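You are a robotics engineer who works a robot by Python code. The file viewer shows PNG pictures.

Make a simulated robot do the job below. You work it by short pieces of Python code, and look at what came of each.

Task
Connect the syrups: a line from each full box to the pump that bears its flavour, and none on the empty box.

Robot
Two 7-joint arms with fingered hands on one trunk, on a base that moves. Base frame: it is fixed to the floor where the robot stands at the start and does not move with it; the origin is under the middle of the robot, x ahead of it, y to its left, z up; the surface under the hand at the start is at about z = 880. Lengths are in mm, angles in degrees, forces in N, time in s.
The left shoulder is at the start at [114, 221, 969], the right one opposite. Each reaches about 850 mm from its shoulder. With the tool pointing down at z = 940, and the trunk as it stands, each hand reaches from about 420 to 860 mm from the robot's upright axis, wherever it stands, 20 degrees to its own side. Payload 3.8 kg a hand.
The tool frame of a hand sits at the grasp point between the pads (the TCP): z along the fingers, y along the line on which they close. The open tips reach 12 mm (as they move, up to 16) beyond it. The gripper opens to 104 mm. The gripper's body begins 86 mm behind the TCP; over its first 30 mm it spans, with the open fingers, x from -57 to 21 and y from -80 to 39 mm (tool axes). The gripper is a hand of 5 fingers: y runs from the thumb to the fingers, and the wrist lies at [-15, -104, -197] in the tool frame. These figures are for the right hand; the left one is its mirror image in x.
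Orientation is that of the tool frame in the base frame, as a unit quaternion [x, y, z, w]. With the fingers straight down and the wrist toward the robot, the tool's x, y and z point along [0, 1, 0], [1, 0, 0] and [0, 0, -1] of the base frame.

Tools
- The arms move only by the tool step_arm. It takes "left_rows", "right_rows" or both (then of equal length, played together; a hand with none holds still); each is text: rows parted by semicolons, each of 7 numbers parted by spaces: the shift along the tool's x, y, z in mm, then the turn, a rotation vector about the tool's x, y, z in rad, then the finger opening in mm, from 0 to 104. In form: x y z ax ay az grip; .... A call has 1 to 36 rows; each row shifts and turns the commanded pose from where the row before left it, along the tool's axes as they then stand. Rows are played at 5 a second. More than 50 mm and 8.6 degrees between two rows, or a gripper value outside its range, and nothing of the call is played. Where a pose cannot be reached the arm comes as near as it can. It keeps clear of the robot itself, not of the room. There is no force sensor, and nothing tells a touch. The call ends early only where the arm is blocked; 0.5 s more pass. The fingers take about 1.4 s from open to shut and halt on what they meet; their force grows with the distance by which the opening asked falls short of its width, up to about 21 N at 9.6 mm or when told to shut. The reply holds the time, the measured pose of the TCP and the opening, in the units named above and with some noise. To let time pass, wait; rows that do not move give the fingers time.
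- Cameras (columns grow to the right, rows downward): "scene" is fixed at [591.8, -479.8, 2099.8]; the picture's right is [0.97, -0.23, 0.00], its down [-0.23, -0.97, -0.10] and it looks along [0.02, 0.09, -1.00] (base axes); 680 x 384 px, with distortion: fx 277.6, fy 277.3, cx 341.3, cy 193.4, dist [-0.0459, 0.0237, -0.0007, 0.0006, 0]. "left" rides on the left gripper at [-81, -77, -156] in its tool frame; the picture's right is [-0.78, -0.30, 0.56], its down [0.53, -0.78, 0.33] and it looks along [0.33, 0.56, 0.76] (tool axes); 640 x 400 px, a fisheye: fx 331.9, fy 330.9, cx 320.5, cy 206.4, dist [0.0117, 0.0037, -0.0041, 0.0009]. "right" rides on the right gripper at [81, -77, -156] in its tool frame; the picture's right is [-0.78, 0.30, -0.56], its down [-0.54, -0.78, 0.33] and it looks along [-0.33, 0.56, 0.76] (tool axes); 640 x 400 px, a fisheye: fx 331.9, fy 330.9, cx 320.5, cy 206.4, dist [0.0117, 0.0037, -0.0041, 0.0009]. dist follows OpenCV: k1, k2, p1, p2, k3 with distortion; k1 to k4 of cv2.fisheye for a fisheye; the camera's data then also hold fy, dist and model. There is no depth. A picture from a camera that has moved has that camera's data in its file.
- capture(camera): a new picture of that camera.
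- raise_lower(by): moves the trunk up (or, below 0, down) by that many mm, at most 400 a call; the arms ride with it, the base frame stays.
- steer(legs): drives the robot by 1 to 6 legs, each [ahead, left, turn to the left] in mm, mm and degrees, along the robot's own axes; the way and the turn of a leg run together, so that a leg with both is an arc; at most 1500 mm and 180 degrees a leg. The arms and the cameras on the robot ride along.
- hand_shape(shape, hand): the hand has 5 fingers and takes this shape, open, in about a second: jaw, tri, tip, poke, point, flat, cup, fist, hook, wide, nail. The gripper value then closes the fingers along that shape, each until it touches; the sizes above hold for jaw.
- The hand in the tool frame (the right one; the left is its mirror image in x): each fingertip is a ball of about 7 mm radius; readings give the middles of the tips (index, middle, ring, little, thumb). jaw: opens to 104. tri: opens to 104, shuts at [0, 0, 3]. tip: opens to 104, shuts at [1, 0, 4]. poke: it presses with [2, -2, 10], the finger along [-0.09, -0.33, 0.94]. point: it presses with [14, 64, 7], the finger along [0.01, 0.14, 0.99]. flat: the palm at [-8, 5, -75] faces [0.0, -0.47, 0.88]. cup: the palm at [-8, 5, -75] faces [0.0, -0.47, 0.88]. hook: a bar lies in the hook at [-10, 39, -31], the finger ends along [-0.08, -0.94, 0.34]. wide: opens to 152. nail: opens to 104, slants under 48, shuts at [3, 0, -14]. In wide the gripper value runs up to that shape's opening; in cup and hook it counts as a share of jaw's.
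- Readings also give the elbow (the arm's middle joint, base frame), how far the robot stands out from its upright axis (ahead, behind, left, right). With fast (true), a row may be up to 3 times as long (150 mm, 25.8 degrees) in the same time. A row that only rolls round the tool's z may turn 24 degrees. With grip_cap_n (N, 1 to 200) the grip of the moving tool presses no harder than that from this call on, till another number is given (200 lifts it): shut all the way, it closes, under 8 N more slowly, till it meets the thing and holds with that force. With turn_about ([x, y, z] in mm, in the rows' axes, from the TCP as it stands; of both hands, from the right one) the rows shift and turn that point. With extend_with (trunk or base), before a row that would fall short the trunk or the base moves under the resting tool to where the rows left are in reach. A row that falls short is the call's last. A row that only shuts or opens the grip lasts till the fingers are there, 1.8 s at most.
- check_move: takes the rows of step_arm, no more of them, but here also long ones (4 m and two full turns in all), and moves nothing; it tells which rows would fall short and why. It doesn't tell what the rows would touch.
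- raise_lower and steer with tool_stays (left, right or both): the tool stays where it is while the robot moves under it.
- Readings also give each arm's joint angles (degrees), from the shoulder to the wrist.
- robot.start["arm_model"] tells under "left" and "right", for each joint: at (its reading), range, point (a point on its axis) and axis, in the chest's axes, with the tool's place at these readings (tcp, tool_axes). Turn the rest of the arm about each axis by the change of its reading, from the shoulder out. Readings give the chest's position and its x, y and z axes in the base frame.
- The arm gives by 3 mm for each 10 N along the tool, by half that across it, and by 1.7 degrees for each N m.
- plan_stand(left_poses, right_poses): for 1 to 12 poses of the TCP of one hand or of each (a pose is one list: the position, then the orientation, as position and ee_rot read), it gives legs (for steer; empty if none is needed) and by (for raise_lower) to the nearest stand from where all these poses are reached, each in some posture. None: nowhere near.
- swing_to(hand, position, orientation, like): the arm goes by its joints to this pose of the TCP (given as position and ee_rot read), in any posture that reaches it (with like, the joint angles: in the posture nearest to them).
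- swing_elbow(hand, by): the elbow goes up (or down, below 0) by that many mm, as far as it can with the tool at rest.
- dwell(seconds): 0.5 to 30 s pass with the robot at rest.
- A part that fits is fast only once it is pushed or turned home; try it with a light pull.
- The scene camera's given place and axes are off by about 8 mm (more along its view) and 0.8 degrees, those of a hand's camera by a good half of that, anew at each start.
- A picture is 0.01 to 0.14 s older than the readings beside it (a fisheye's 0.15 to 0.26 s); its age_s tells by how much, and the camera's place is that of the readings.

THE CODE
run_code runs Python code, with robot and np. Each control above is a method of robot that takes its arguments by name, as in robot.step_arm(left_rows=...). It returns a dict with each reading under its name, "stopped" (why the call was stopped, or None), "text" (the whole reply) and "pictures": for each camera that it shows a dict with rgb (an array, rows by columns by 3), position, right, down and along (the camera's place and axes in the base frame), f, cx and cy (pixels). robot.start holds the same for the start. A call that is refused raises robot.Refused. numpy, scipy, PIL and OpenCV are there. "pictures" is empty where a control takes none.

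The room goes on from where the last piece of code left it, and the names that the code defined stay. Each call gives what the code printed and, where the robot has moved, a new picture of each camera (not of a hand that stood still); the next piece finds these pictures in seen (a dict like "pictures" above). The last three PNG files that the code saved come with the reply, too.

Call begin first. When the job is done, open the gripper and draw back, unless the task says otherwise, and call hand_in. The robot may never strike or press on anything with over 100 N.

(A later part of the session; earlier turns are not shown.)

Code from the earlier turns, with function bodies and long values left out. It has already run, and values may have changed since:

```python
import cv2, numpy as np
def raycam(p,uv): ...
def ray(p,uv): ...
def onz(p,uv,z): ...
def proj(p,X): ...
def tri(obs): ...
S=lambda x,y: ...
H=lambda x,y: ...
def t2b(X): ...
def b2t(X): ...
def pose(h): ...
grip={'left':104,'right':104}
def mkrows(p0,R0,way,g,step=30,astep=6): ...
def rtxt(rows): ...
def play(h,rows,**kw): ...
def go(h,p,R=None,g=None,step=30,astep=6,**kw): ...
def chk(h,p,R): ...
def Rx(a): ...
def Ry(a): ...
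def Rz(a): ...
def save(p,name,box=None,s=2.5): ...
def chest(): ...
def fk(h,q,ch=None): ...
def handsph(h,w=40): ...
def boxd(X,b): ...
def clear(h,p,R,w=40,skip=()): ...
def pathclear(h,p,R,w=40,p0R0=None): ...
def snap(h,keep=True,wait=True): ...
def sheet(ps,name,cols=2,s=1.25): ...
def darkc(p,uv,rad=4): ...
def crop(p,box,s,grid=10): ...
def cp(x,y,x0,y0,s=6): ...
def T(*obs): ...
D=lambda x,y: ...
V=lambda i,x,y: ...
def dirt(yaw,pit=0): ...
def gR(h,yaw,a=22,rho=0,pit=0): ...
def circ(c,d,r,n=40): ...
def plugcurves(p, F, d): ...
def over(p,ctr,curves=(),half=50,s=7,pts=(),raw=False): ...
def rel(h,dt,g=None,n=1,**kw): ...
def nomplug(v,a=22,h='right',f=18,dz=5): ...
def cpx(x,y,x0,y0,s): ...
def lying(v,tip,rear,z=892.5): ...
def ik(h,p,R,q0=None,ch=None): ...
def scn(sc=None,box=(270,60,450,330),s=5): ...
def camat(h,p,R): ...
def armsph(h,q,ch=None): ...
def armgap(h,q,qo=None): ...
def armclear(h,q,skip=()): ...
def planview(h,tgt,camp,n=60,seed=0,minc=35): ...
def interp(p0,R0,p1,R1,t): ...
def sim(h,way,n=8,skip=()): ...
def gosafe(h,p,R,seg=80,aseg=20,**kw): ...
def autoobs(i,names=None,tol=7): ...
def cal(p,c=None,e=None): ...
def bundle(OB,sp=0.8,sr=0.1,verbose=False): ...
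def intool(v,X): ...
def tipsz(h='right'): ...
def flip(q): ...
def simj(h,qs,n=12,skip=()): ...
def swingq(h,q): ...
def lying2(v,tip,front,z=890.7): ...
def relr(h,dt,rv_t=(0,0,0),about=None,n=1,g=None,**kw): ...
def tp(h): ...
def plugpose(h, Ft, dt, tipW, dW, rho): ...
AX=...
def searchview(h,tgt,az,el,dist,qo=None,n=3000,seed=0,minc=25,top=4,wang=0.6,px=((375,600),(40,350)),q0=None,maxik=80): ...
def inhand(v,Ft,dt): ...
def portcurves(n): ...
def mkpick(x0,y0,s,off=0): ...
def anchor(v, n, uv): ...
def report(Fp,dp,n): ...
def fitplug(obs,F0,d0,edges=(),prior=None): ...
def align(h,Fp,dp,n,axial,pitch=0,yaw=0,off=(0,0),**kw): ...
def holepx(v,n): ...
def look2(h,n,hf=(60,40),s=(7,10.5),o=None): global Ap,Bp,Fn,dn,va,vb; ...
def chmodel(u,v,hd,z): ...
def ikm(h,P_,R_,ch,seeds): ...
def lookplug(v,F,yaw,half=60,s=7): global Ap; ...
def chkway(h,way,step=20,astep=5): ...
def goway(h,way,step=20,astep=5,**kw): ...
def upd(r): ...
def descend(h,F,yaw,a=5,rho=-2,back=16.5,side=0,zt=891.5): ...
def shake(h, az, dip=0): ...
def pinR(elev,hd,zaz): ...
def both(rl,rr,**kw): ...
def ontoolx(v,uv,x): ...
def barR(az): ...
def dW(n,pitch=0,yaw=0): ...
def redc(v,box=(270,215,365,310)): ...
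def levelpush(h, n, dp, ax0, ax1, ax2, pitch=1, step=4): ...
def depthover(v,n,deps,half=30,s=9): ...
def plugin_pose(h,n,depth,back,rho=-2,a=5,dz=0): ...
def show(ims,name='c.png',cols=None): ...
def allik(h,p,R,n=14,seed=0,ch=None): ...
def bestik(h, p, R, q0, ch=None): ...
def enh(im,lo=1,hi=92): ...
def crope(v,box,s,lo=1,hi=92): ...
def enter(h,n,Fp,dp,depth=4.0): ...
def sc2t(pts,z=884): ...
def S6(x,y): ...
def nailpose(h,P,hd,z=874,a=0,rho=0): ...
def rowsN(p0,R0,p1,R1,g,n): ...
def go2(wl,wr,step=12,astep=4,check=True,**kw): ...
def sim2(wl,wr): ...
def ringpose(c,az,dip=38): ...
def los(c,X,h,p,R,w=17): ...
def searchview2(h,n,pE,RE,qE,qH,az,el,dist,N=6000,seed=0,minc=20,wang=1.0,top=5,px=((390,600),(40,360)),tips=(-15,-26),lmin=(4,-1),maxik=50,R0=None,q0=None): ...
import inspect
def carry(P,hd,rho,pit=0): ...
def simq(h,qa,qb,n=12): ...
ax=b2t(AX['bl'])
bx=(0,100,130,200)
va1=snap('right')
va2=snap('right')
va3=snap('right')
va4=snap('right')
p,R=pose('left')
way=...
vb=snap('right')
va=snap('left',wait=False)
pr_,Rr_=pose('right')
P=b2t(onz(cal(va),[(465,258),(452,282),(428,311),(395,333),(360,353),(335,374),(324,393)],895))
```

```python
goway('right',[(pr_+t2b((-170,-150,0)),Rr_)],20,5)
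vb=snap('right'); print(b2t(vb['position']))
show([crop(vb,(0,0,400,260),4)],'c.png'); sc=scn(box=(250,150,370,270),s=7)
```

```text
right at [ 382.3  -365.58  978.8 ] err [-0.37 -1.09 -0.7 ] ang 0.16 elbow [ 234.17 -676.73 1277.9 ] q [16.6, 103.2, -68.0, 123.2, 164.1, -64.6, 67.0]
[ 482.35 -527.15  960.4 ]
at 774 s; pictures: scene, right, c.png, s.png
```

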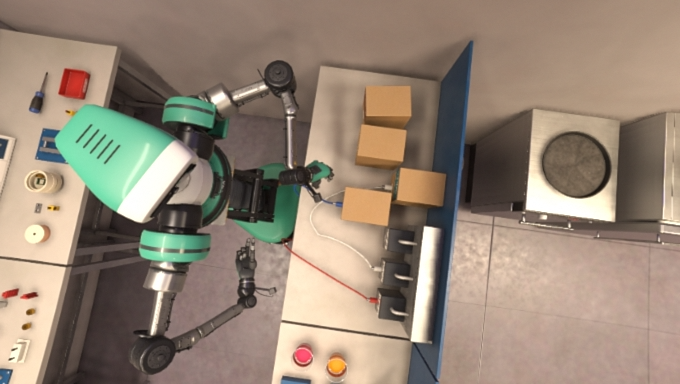

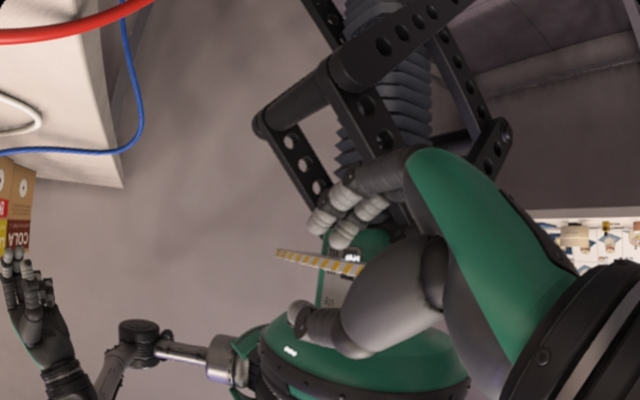

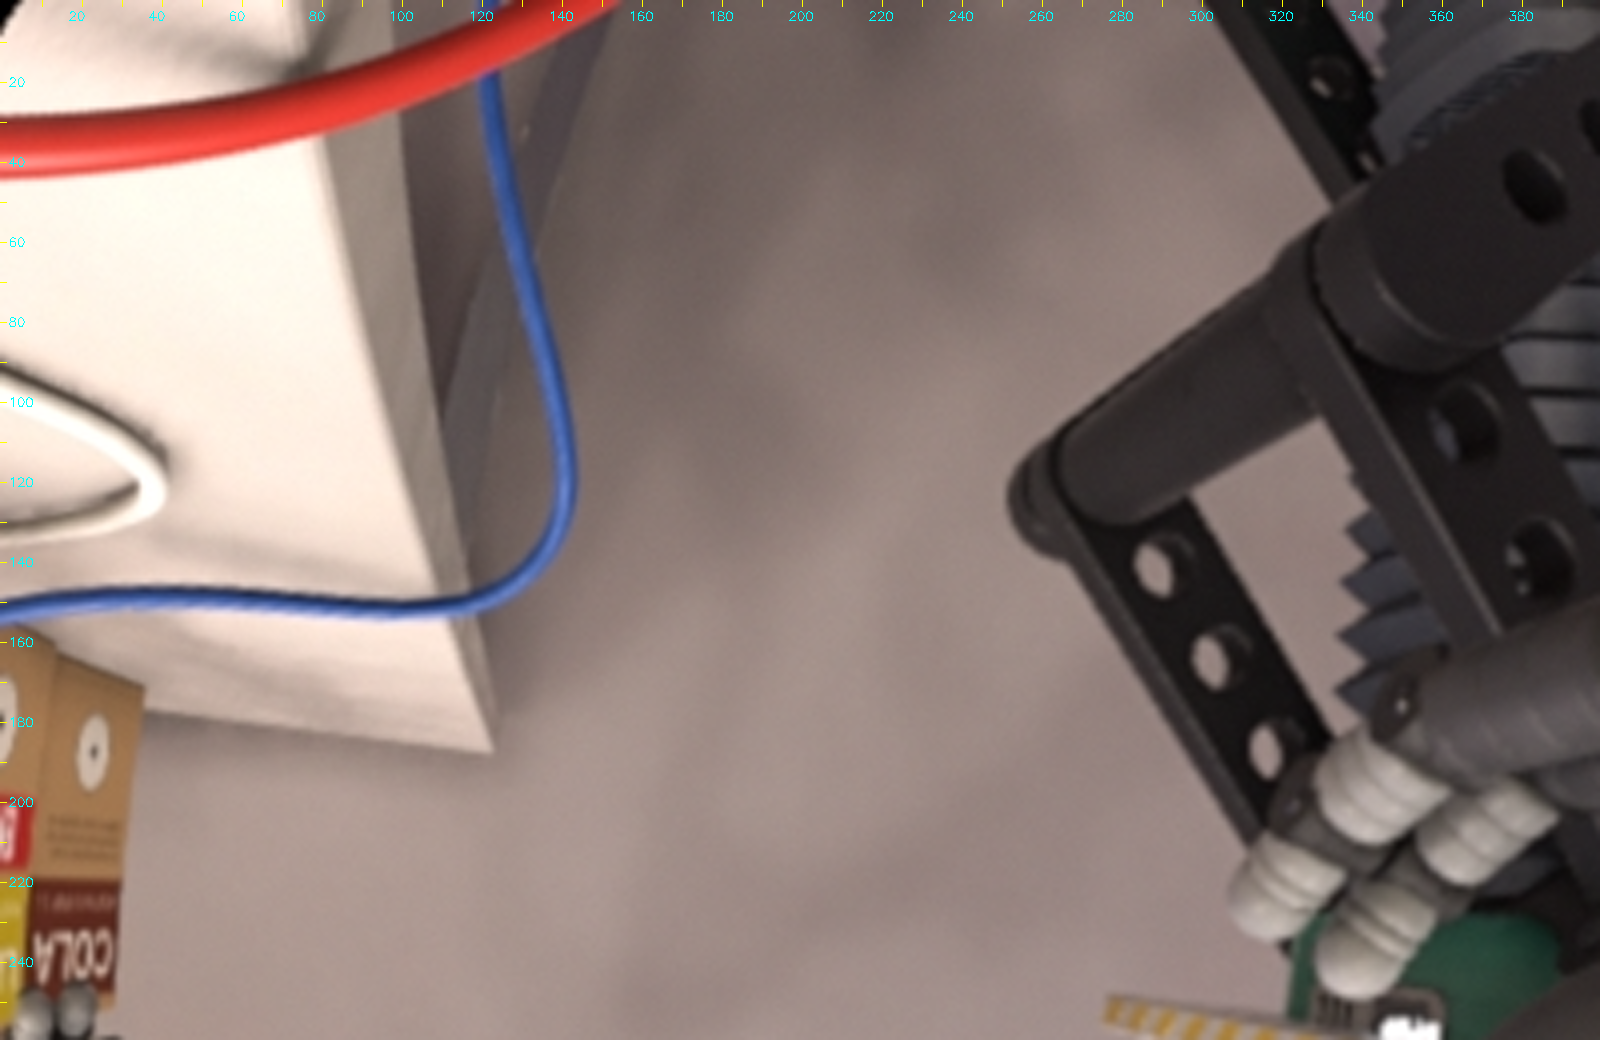

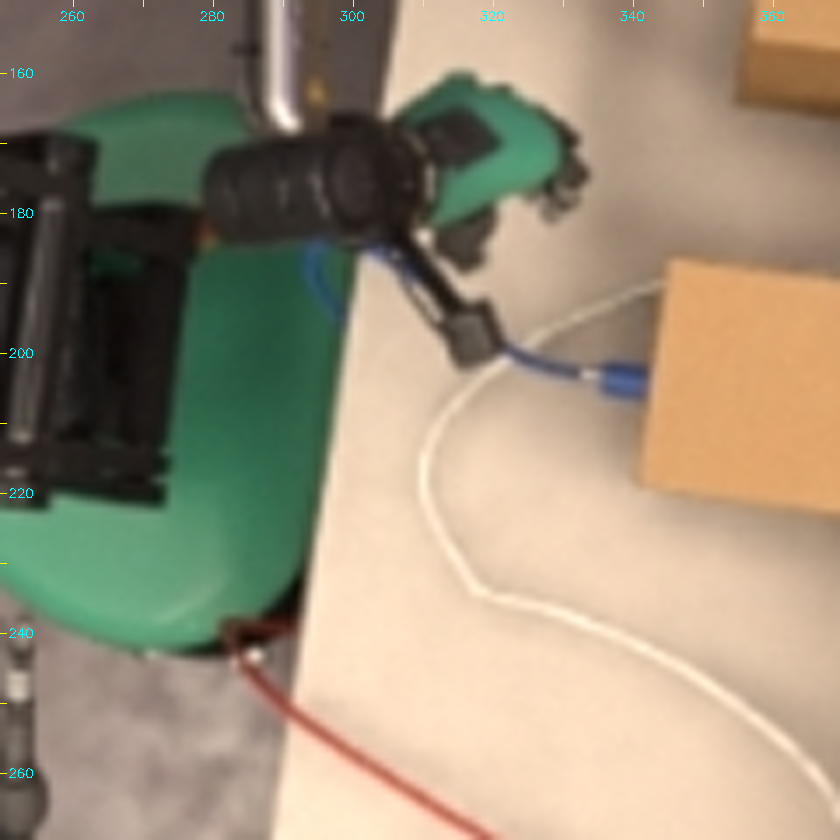

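```python
va=snap('left',wait=False)
def colpx(v,col):
    a=v['rgb'].astype(int); r,g,b=a[...,0],a[...,1],a[...,2]
    m=((b-r>35)&(b-g>20)) if col=='blue' else ((r-g>60)&(r-b>55)&(g<110))
    y,x=np.nonzero(m); return np.c_[x,y].astype(float)
def tricurve(v1,pts,v2,col,rng=(80,900),box=None):
    from scipy.spatial import cKDTree
    q1,q2=cal(v1),cal(v2); P2=colpx(v2,col)
    if box: P2=P2[(P2[:,0]>box[0])&(P2[:,0]<box[2])&(P2[:,1]>box[1])&(P2[:,1]<box[3])]
    T=cKDTree(P2); out=[]
    for uv in pts:
        r=ray(q1,uv)[0]; ts=np.arange(*rng,1.0); X=q1['position']+ts[:,None]*r; d,_=T.query(proj(q2,X)); k=np.nonzero(d<max(d.min()+0.3,0.8))[0]
        gs=np.split(k,np.nonzero(np.diff(k)>3)[0]+1)
        print(uv,'dmin %.1f'%d.min(),[b2t(X[g].mean(0)).round() for g in gs])
pts=[(5,152),(30,149),(55,149),(80,151),(100,152),(120,150),(133,143),(140,130),(141,115),(137,92),(131,68),(125,42),(122,20)]
tricurve(vb,pts,va,'blue',(250,600))
print('scene'); tricurve(vb,pts,sc,'blue',(250,600),box=(280,170,345,215))
```

```text
(5, 152) dmin 0.2 [array([ 646., -156.,  910.])]
(30, 149) dmin 0.2 [array([ 620., -144.,  902.])]
(55, 149) dmin 0.3 [array([ 594., -128.,  895.])]
(80, 151) dmin 0.0 [array([ 566., -111.,  891.])]
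(100, 152) dmin 0.2 [array([ 542., -100.,  887.])]
(120, 150) dmin 0.1 [array([517., -94., 880.])]
(133, 143) dmin 0.1 [array([502., -98., 869.])]
(140, 130) dmin 0.1 [array([496., -95., 851.])]
(141, 115) dmin 0.2 [array([499., -84., 828.])]
(137, 92) dmin 0.1 [array([ 508., -134.,  816.]), array([512., -82., 796.])]
(131, 68) dmin 0.1 [array([528., -87., 766.])]
(125, 42) dmin 0.1 [array([546., -96., 733.])]
(122, 20) dmin 0.2 [array([ 559., -104.,  705.])]
scene
Traceback (most recent call last):
  File "code230", line 17, in <module>
    print('scene'); tricurve(vb,pts,sc,'blue',(250,600),box=(280,170,345,215))
                    ~~~~~~~~^^^^^^^^^^^^^^^^^^^^^^^^^^^^^^^^^^^^^^^^^^^^^^^^^^
  File "code230", line 8, in tricurve
    q1,q2=cal(v1),cal(v2); P2=colpx(v2,col)
                  ~~~^^^^
  File "code33", line 5, in cal
    c=CAL[p['cam']] if c is None else c
          ~^^^^^^^
KeyError: 'cam'
at 774 s; pictures: none, as the robot has not moved
```

```python
pN,RN=nailpose('left',(594,-128),148,z=873)
way=[(t2b([645,-125,1020]),gR('left',275,5,5)),(t2b([635,-130,1000]),gR('left',205,0,0)),(pN+[0,0,60],RN)]
sim('left',way+[(pN,RN)]); print(chkway('left',way+[(pN,RN)]))
def ringL(c,hd,rho=0,a=0):
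    R=gR('left',hd,a,rho); return t2b(c)-R@np.array([-3,-1.5,-26]),R
hoist=[ringL((585,-128,960),150),ringL((545,-140,1060),165),ringL((530,-170,1160),180),ringL((570,-260,1170),215),ringL((640,-370,1100),245),ringL((660,-410,1030),255),ringL((610,-420,930),255)]
anc=np.array([683,-160,924.])
for p,R in hoist: print(np.linalg.norm(b2t(p+R@np.array([-3,-1.5,-26]))-anc).round(),end=' ')
print(); sim('left',way+hoist)
```

```text
to [ 645. -125. 1020.] ikerr 0.0 gap 290 (np.float64(13.1), 'lemon') elbow vmax 216 q [ 94.  38. -93. 118.  58. -81.  90.]
to [ 635. -130. 1000.] ikerr 0.0 gap 280 (np.float64(13.0), 'lemon') elbow vmax 254 q [ 90.  47. -93. 112.  86. -49.  -1.]
to [ 595.75 -130.86  933.  ] ikerr 0.0 gap 243 (np.float64(26.4), 'lemon') elbow vmax 252 q [ 78.  36. -88.  94. 113. -70. -73.]
to [ 595.75 -130.86  873.  ] ikerr 0.0 gap 242 (np.float64(-20.0), 'table') elbow vmax 206 q [ 73.  34. -91.  89. 110. -66. -78.]
True
109.0 195.0 281.0 289.0 277.0 273.0 270.0 
to [ 645. -125. 1020.] ikerr 0.0 gap 290 (np.float64(13.1), 'lemon') elbow vmax 216 q [ 94.  38. -93. 118.  58. -81.  90.]
to [ 635. -130. 1000.] ikerr 0.0 gap 280 (np.float64(13.0), 'lemon') elbow vmax 254 q [ 90.  47. -93. 112.  86. -49.  -1.]
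to [ 595.75 -130.86  933.  ] ikerr 0.0 gap 243 (np.float64(26.4), 'lemon') elbow vmax 252 q [ 78.  36. -88.  94. 113. -70. -73.]
to [ 586.85 -130.8   934.  ] ikerr 0.0 gap 237 (np.float64(38.0), 'lemon') elbow vmax 215 q [ 78.  38. -89.  97. 112. -68. -70.]
to [ 547.51 -142.23 1034.  ] ikerr 0.0 gap 221 (np.float64(53.5), 'table') elbow vmax 248 q [ 88.  46. -85. 116. 111. -64. -42.]
to [ 533.  -171.5 1134. ] ikerr 0.0 gap 223 (np.float64(129.2), 'lemon') elbow vmax 248 q [100.  44. -80. 120. 110. -64. -15.]
to [ 573.32 -259.51 1144.  ] ikerr 0.0 gap 208 (np.float64(137.0), 'lemon') elbow vmax 233 q [111.  26. -88. 114.  87. -61.  37.]
to [ 642.63 -367.92 1074.  ] ikerr 0.0 gap 200 (np.float64(106.6), 'lemon') elbow vmax 144 q [108.  -3. -98.  86.  71. -67.  70.]
to [ 662.23 -407.49 1004.  ] ikerr 0.0 gap 168 (np.float64(111.0), 'table') elbow vmax 5 q [ 101.  -16. -104.   69.   66.  -66.   79.]
to [ 612.23 -417.49  904.  ] ikerr 0.0 gap 68 (np.float64(11.0), 'table') elbow vmax -53 q [  92.  -21. -113.   71.   57.  -64.   92.]
at 774 s; pictures: scene
```

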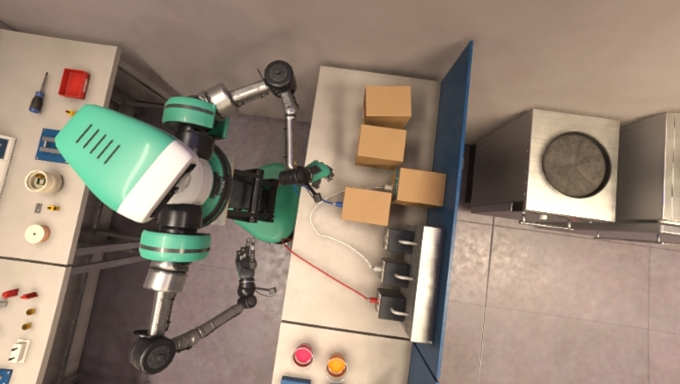

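```python
upd(robot.hand_shape(shape='nail',hand='left')); grip['left']=104
play('left',[[0,0,0,0,0,0,34]])
way=[(t2b([632,-128,1020]),gR('left',275,5,5)),(t2b([620,-130,1000]),gR('left',205,0,0)),(pN+[0,0,45],RN)]
goway('left',way,20,6)
va=snap('left'); vb=snap('right',wait=False)
C=t2b(np.array([(646,-156,910),(620,-144,902),(594,-128,895),(566,-111,891),(542,-100,887)],float))
show([over(va,C[2],[C],half=110,s=4,pts=va['tp']+va['tips'][[0,1,4]]@va['tR'].T),crop(vb,(0,60,220,280),4)],'c.png'); tp('left')
```

```text
left at [ 596.54 -131.77  919.9 ] err [ 0.8  -0.91  1.9 ] ang 0.59 elbow [ 464.75  204.32 1174.9 ] q [78.7, 35.7, -90.7, 92.8, 113.6, -68.1, -74.3]
crop origin 240 157 scale 4
left w 34.2 [ -2.   25.3 -14.1   8.8  -3.8 -46.9  -1.1 -25.1 -15. ] t 783.8
at 784 s; pictures: scene, left, c.png
```

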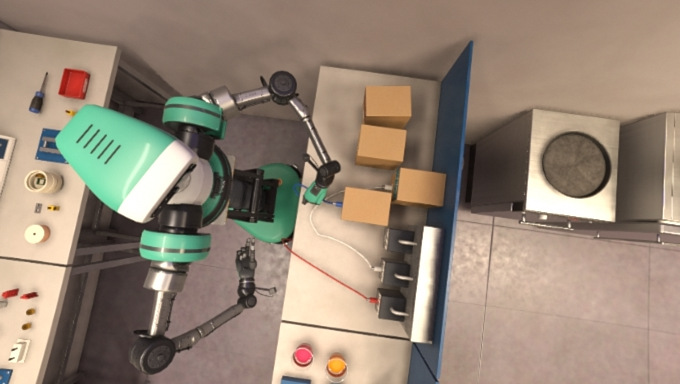

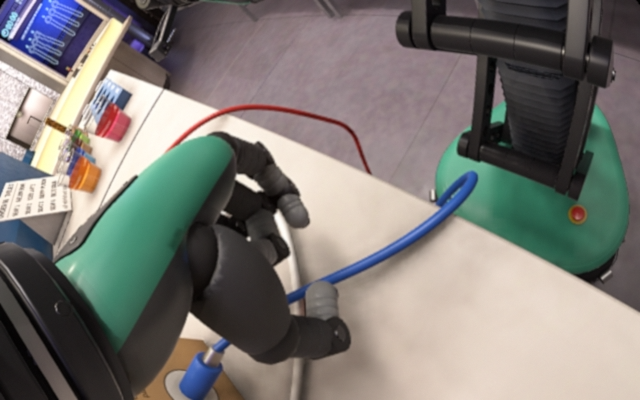

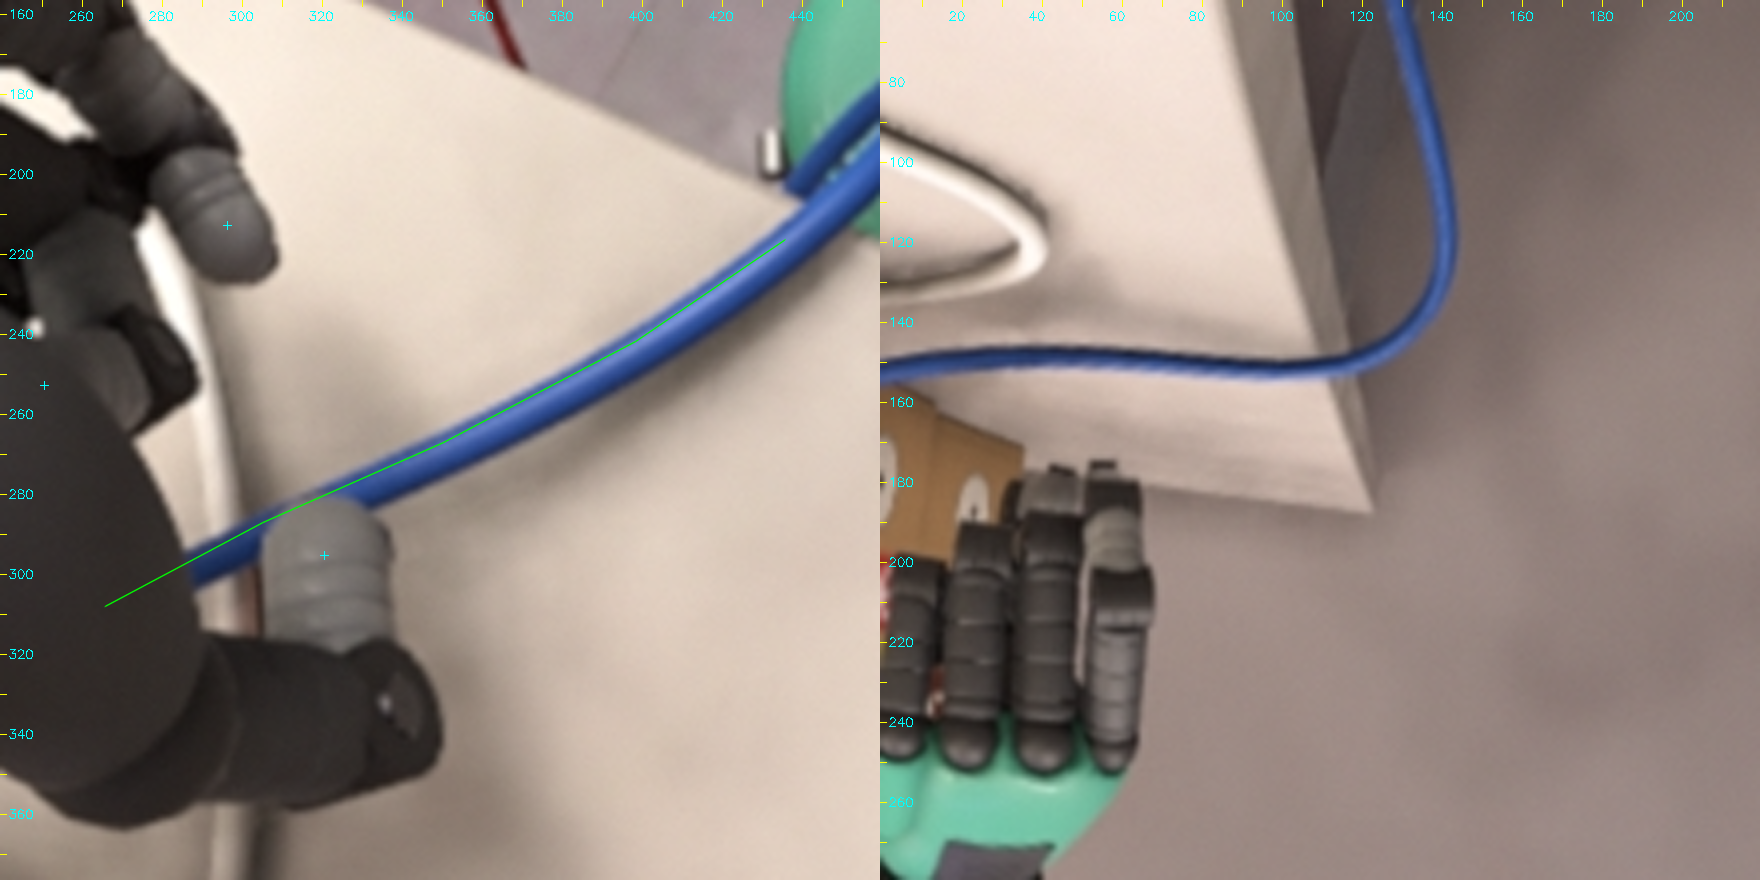

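```python
print(b2t(onz(cal(va),[(278,215),(290,245),(296,290),(298,360)],884)))
e=b2t(pN-pose('left')[0])+np.array([0.7,1.2,0]); rel('left',[e[0],e[1],e[2]+8],n=3)
e=b2t(pN-pose('left')[0])+np.array([0.7,1.2,0]); rel('left',[e[0]*.6,e[1]*.6,e[2]],n=2); print(tipsz('left'))
v1=snap('left')
play('left',[[0,0,0,0,0,0,0]]*2,grip_cap_n=8); tp('left')
va=snap('left'); vb=snap('right',wait=False)
show([crop(v1,(220,150,420,350),3),crop(va,(220,150,420,350),3),crop(vb,(0,90,150,240),4)],'c.png')
```

```text
[[ 594.66 -216.86  884.  ]
 [ 607.91 -189.16  884.  ]
 [ 631.12 -162.41  884.  ]
 [ 668.43 -129.76  884.  ]]
left at(t) [ 596.6  -127.46  881.  ] moved [  0.12   4.44 -39.2 ] w 34.2
left at(t) [ 596.96 -128.93  873.3 ] moved [ 0.35 -1.47 -7.7 ] w 34.9
[887.54 920.16 888.17]
left w 18.9 [ -3.3  14.4 -14.    7.8  -2.3 -47.1  -2.4 -18.3 -15.1] t 787.2
at 788 s; pictures: scene, left, c.png
```

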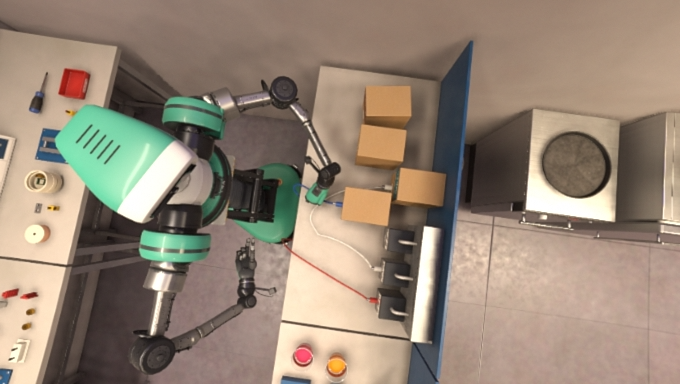

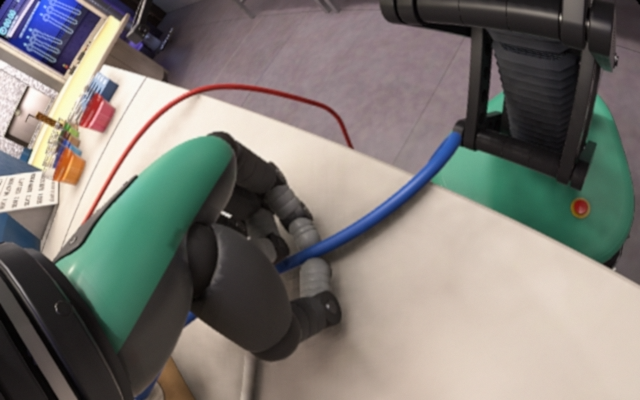

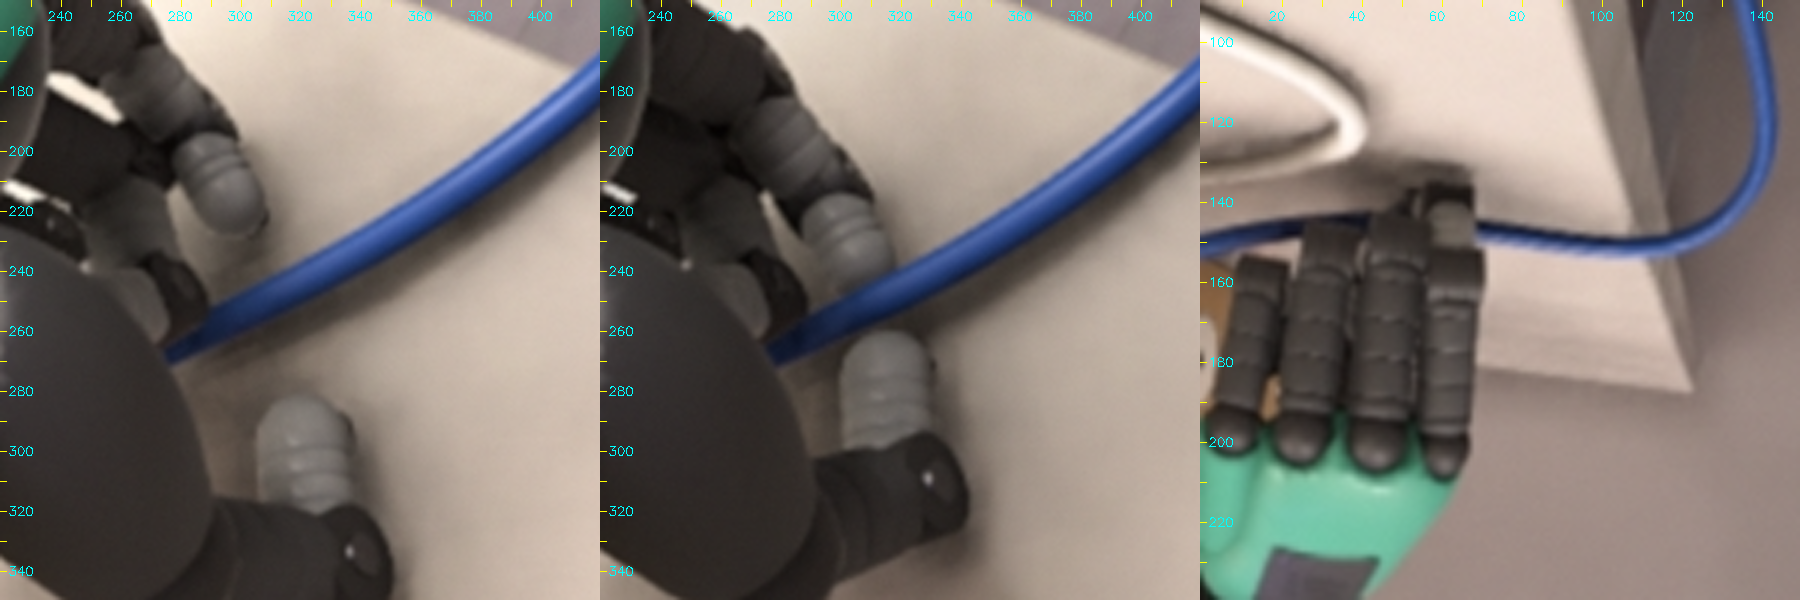

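```python
play('left',[[0,0,0,0,0,0,0]]*3,grip_cap_n=10); tp('left')
va=snap('left'); tp('left')
show([crop(va,(220,150,420,350),5)],'c.png')
```

```text
left w 3.3 [ -4.8   5.9 -14.8   7.5  -3.4 -58.1  -2.8 -12.8 -16.7] t 789.5
left w 3.3 [ -4.8   5.9 -14.8   8.5  -2.2 -58.7  -2.8 -12.8 -16.7] t 790.1
at 790 s; pictures: scene, c.png
```

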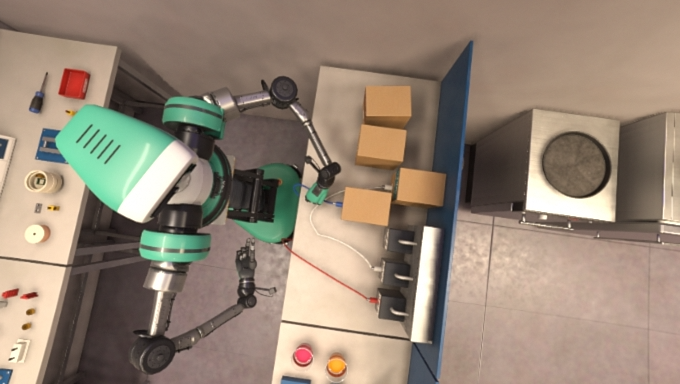

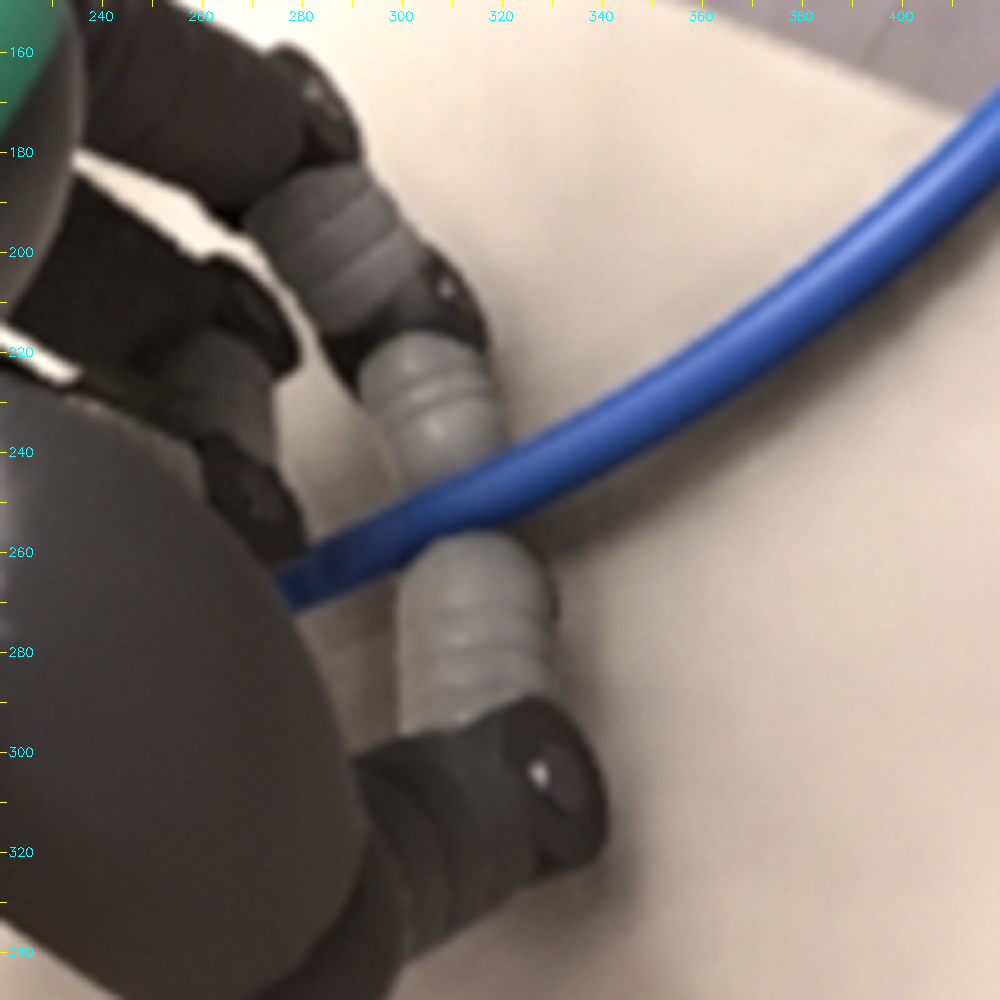

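```python
play('left',[[0,0,0,0,0,0,12]])
p,R=pose('left'); c=R@np.array([-3,-1.5,-14])+p; R2=gR('left',148,-14,0); c2=c+t2b(12*dirt(-30)); 
goway('left',[(c2-R2@np.array([-3,-1.5,-14]),R2)],6,4); print(tipsz('left'))
play('left',[[0,0,0,0,0,0,0]]*3,grip_cap_n=16); tp('left')
va=snap('left'); tp('left')
show([crop(va,(220,150,420,350),5)],'c.png')
```

```text
left at [ 609.6  -138.43  874.9 ] err [-0.5  -2.    1.37] ang 0.80 elbow [ 447.13  223.16 1147.2 ] q [72.6, 39.9, -90.9, 96.8, 106.8, -54.5, -83.8]
[888.05 923.28 888.74]
left w 0.0 [ -3.9   6.  -12.6   9.3  -5.1 -48.6  -1.5  -9.3 -13.3] t 794.0
left w 2.7 [ -3.6   5.  -15.2   9.4  -4.2 -51.5  -2.5  -7.6 -16. ] t 794.6
at 795 s; pictures: scene, left, c.png
```

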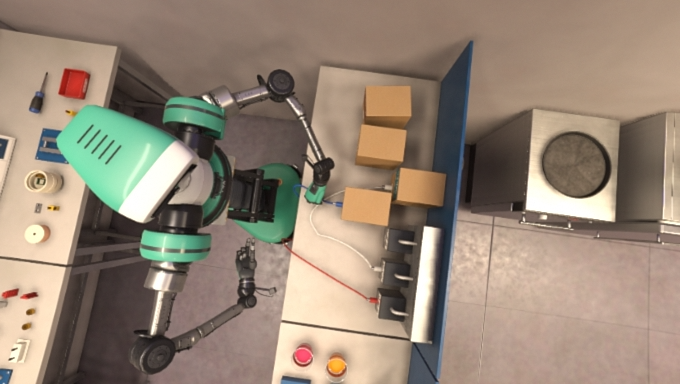

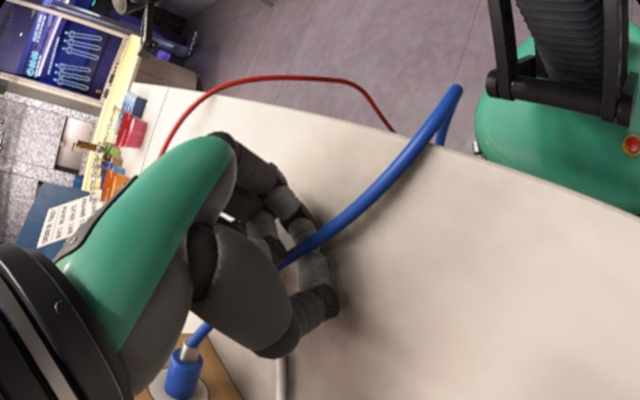

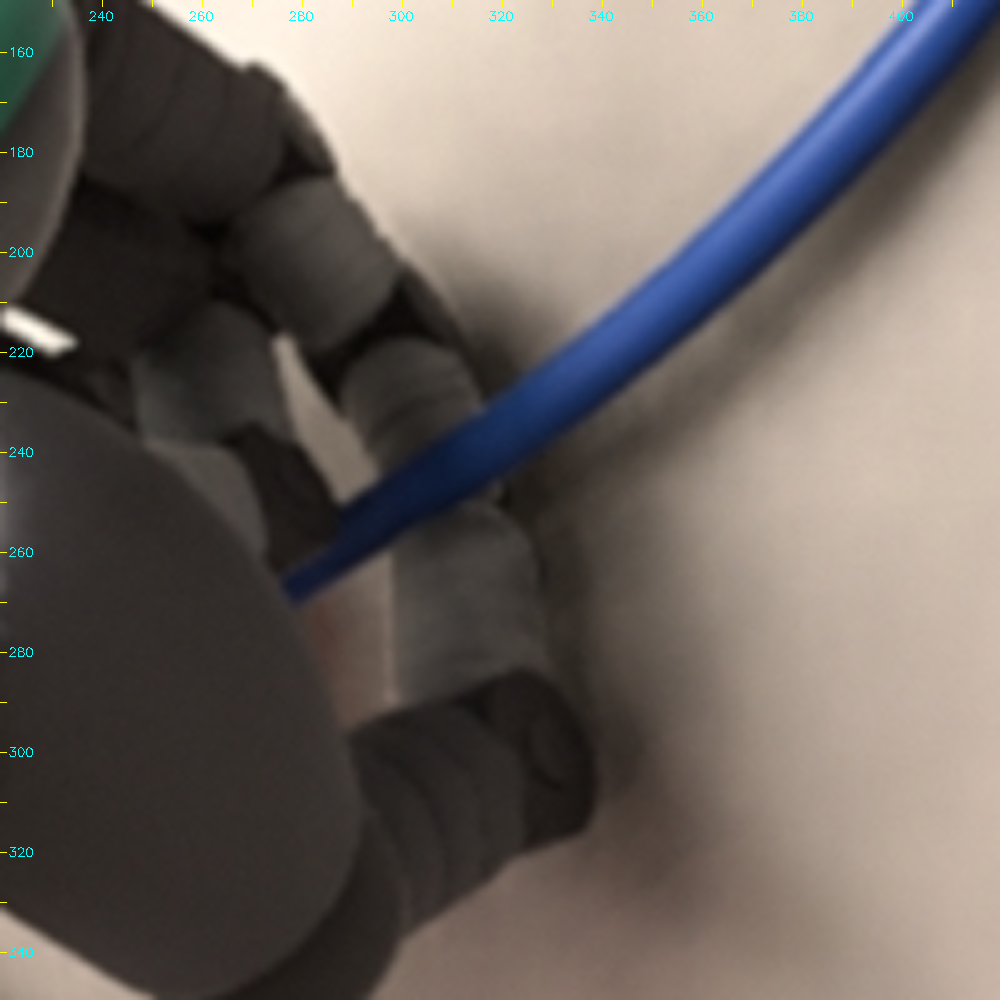

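```python
play('left',[[0,0,0,0,0,0,0]],grip_cap_n=10)
goway('left',[ringL((575,-128,940),150,0,-8),ringL((535,-130,1030),160)],10,4); tp('left')
vb=snap('right'); show([crop(vb,(0,0,320,400),3)],'c.png')
```

```text
left at [ 536.98 -131.18 1001.  ] err [-0.33  1.26 -3.  ] ang 0.47 elbow [ 433.8   255.64 1209.1 ] q [86.1, 47.7, -88.5, 116.3, 110.9, -62.4, -49.0]
left w 0.2 [ -4.    3.3 -12.6   8.3  -1.6 -59.    0.   -6.  -15.3] t 799.9
at 801 s; pictures: scene, left, c.png
```

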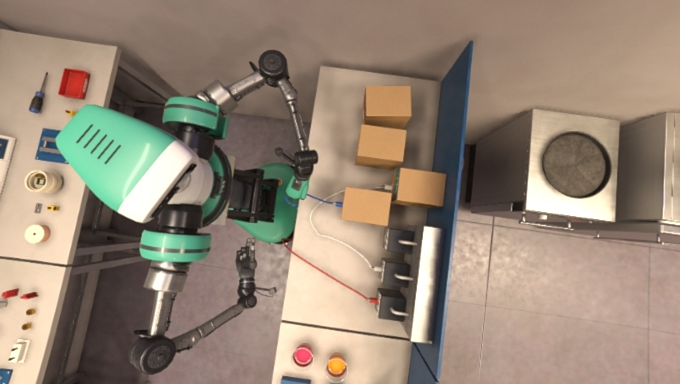

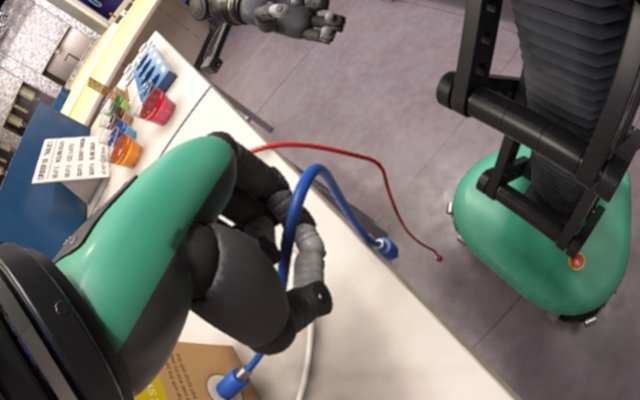

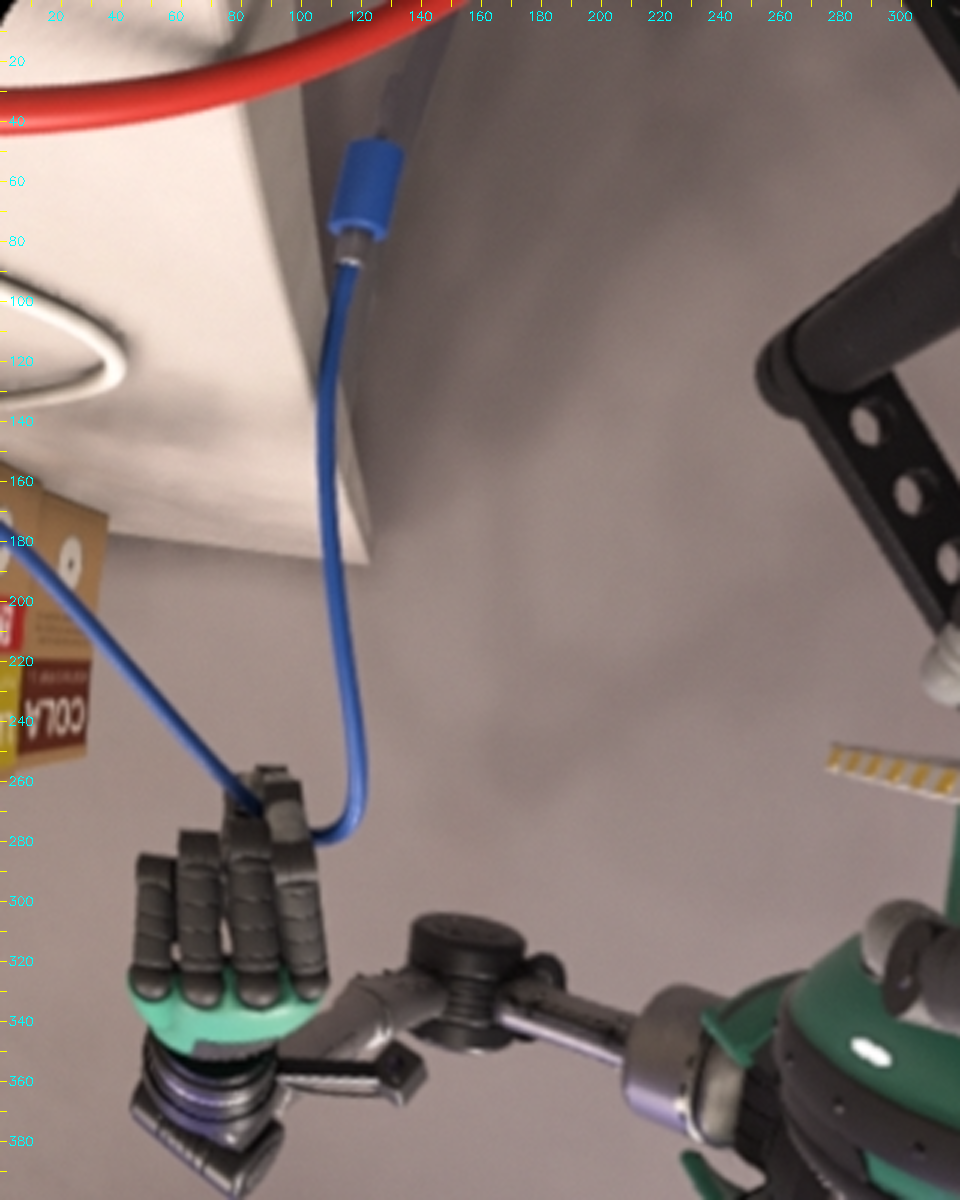

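```python
w=[ringL((515,-130,1060),165),ringL((515,-150,1120),175)]
print(chkway('left',w,8,4)); goway('left',w,8,4); tp('left')
vb=snap('right'); va=snap('left',wait=False); show([crop(vb,(0,0,320,400),3)],'c.png')
```

```text
True
left at [ 519.09 -149.61 1091.3 ] err [ 1.24  2.15 -2.7 ] ang 0.50 elbow [ 430.27  256.75 1252.1 ] q [96.8, 49.1, -83.7, 124.4, 111.1, -61.6, -23.3]
left w 0.2 [ -4.    3.3 -12.6   8.3  -1.6 -59.    0.   -6.  -15.3] t 806.1
at 807 s; pictures: scene, left, c.png
```

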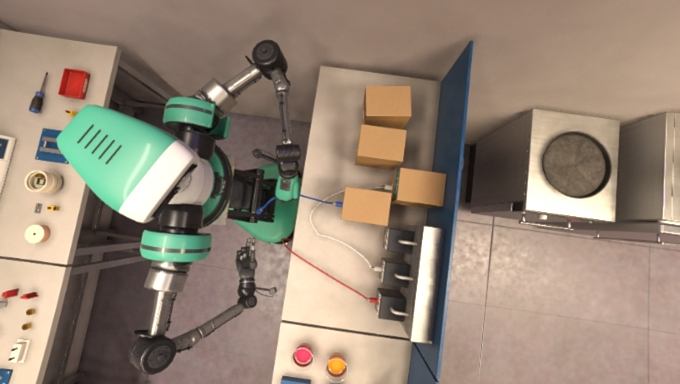

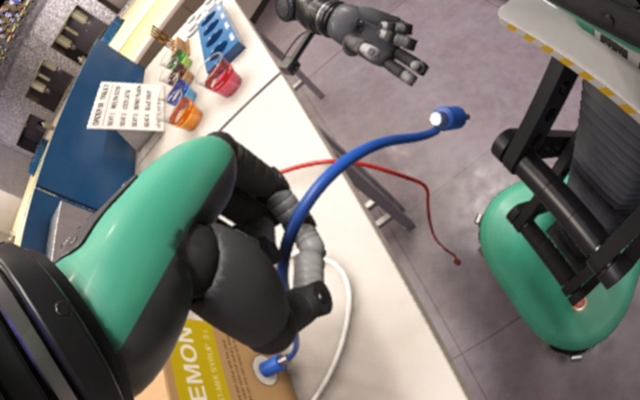

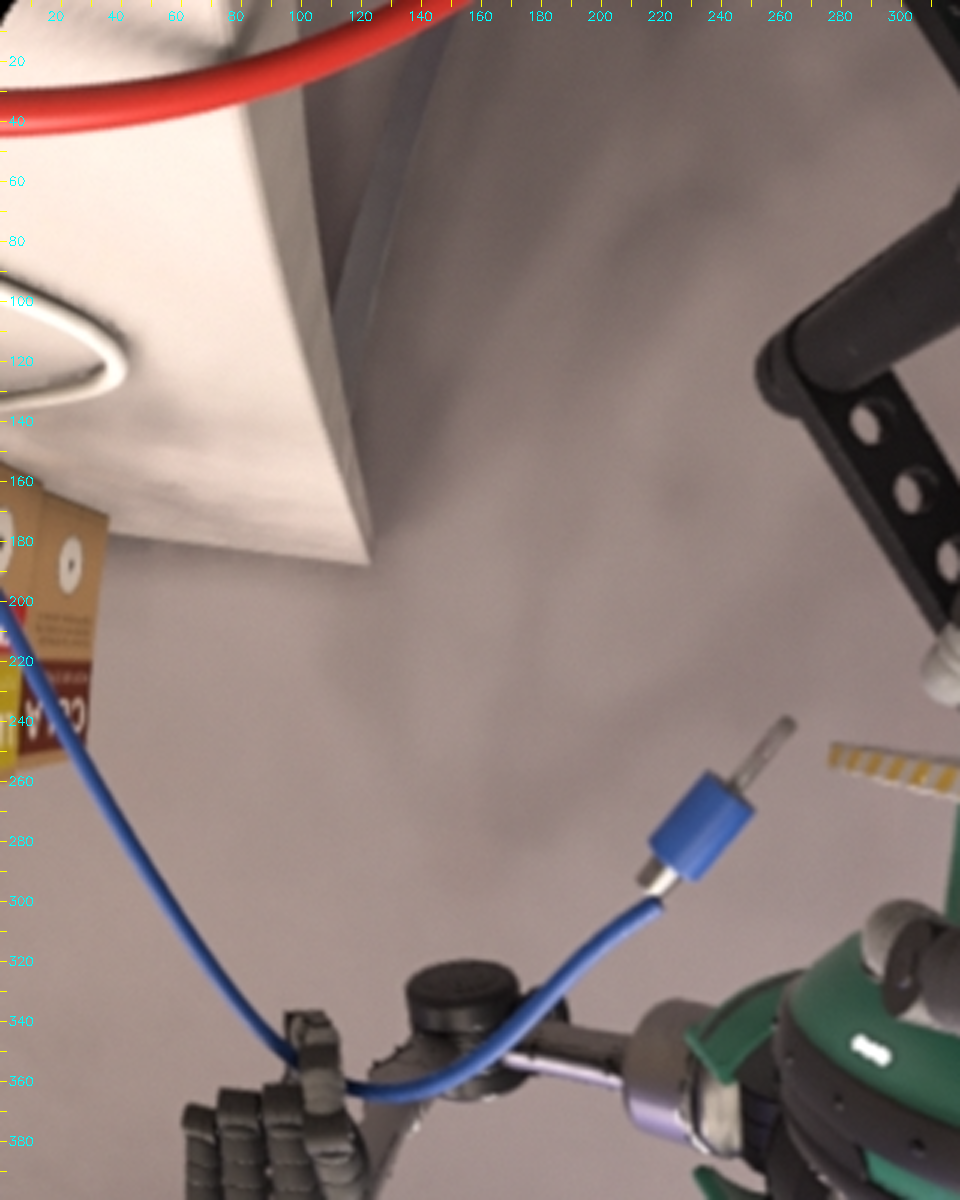

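```python
def sph(az,el,r=255): return anc+r*dirt(az,el)
w=[ringL(sph(205,50),200),ringL(sph(235,46),230),ringL(sph(262,40),257),ringL(sph(282,32),277)]
sim('left',w+[ringL(sph(282,15),277),ringL(sph(272,2),270)]); print(chkway('left',w,12,4))
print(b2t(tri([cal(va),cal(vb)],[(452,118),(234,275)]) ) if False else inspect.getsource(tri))
```

```text
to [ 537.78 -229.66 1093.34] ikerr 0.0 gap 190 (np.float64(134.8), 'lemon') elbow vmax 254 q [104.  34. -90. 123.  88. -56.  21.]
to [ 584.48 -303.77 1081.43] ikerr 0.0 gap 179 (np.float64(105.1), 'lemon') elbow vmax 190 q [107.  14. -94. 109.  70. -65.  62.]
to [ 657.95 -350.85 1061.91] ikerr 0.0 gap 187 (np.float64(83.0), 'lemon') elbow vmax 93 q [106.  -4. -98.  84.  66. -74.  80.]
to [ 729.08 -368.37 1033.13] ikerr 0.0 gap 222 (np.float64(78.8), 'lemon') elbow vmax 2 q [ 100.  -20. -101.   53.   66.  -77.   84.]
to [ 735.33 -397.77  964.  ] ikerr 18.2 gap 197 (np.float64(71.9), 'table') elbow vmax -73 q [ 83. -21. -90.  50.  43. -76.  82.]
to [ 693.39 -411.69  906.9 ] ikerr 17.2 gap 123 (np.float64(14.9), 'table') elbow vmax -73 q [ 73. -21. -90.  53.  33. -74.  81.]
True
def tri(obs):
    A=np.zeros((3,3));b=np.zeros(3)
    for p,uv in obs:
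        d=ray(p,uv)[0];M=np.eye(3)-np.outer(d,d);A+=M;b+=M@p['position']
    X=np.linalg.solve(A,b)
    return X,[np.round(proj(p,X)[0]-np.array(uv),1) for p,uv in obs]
at 810 s; pictures: scene
```

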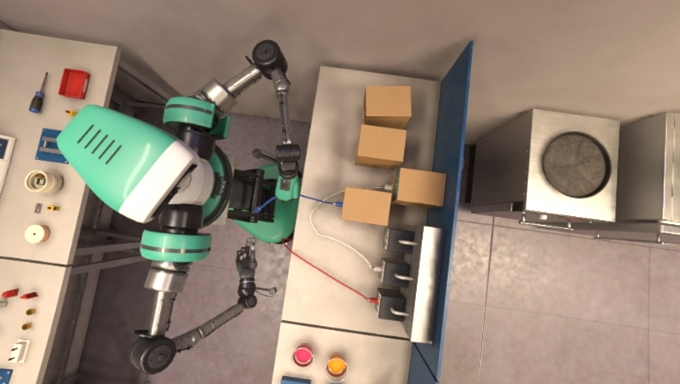

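```python
X,rs=tri([(cal(va),(452,118)),(cal(vb),(234,275))]); print('b1',b2t(X),rs)
p0,R0=pose('right'); Rw=gR('right',50,5,-2); pw=t2b([640,-640,1080])
wr=[(p0+t2b([20,-90,10]),R0),(t2b([540,-600,1060]),interp(p0,R0,pw,Rw,0.5)[1]),(pw,Rw)]
sim('right',wr); print(chkway('right',wr,25,6))
```

```text
b1 [ 392.64 -230.76 1004.2 ] [array([ 0.6, -1.7]), array([-1.5, -0.9])]
to [ 404.21 -455.81  988.6 ] ikerr 0.0 gap 231 (np.float64(65.5), 'table') elbow vmax -678 q [ 37. 104. -82. 109. 162. -82.  69.]
to [ 540. -600. 1060.] ikerr 0.0 gap 284 (np.float64(75.9), 'cups') elbow vmax -677 q [ 50.  98. -48.  96. 114. -94.  71.]
to [ 640. -640. 1080.] ikerr 0.0 gap 284 (np.float64(75.7), 'cups') elbow vmax -677 q [ 50. 103. -46. 118.  65. -66.  69.]
True
at 812 s; pictures: scene
```

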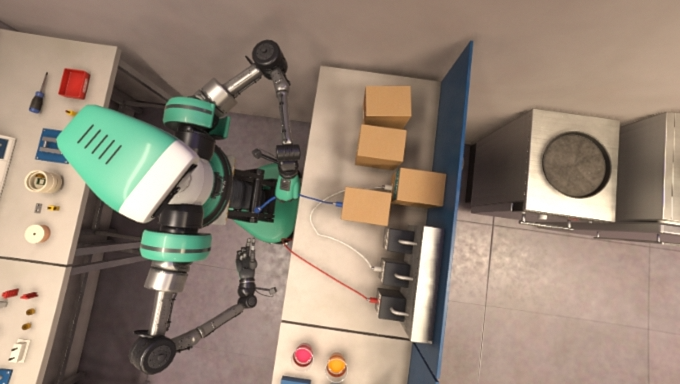

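```python
goway('right',wr,25,6)
w=[ringL(sph(205,50),200),ringL(sph(235,46),230,0,5),ringL(sph(262,40),257,0,10)]
goway('left',w,12,4); tp('left')
va=snap('left'); vb=snap('right',wait=False); sc=scn(box=(280,170,420,310),s=6)
```

```text
right at [ 638.17 -642.04 1081.6 ] err [-1.83 -2.04  1.6 ] ang 0.12 elbow [ 212.5  -669.94 1304.3 ] q [38.8, 107.4, -36.5, 118.5, 68.0, -61.6, 70.9]
left at [ 656.7  -354.61 1062.8 ] err [-0.22  0.69  1.02] ang 0.43 elbow [ 508.41   38.67 1284.8 ] q [103.0, 1.8, -96.5, 89.2, 64.5, -67.0, 85.3]
left w 0.2 [ -4.4   2.4 -12.9   8.3  -1.6 -59.   -1.   -5.5 -14.9] t 825.2
at 826 s; pictures: scene, right, left, s.png
```

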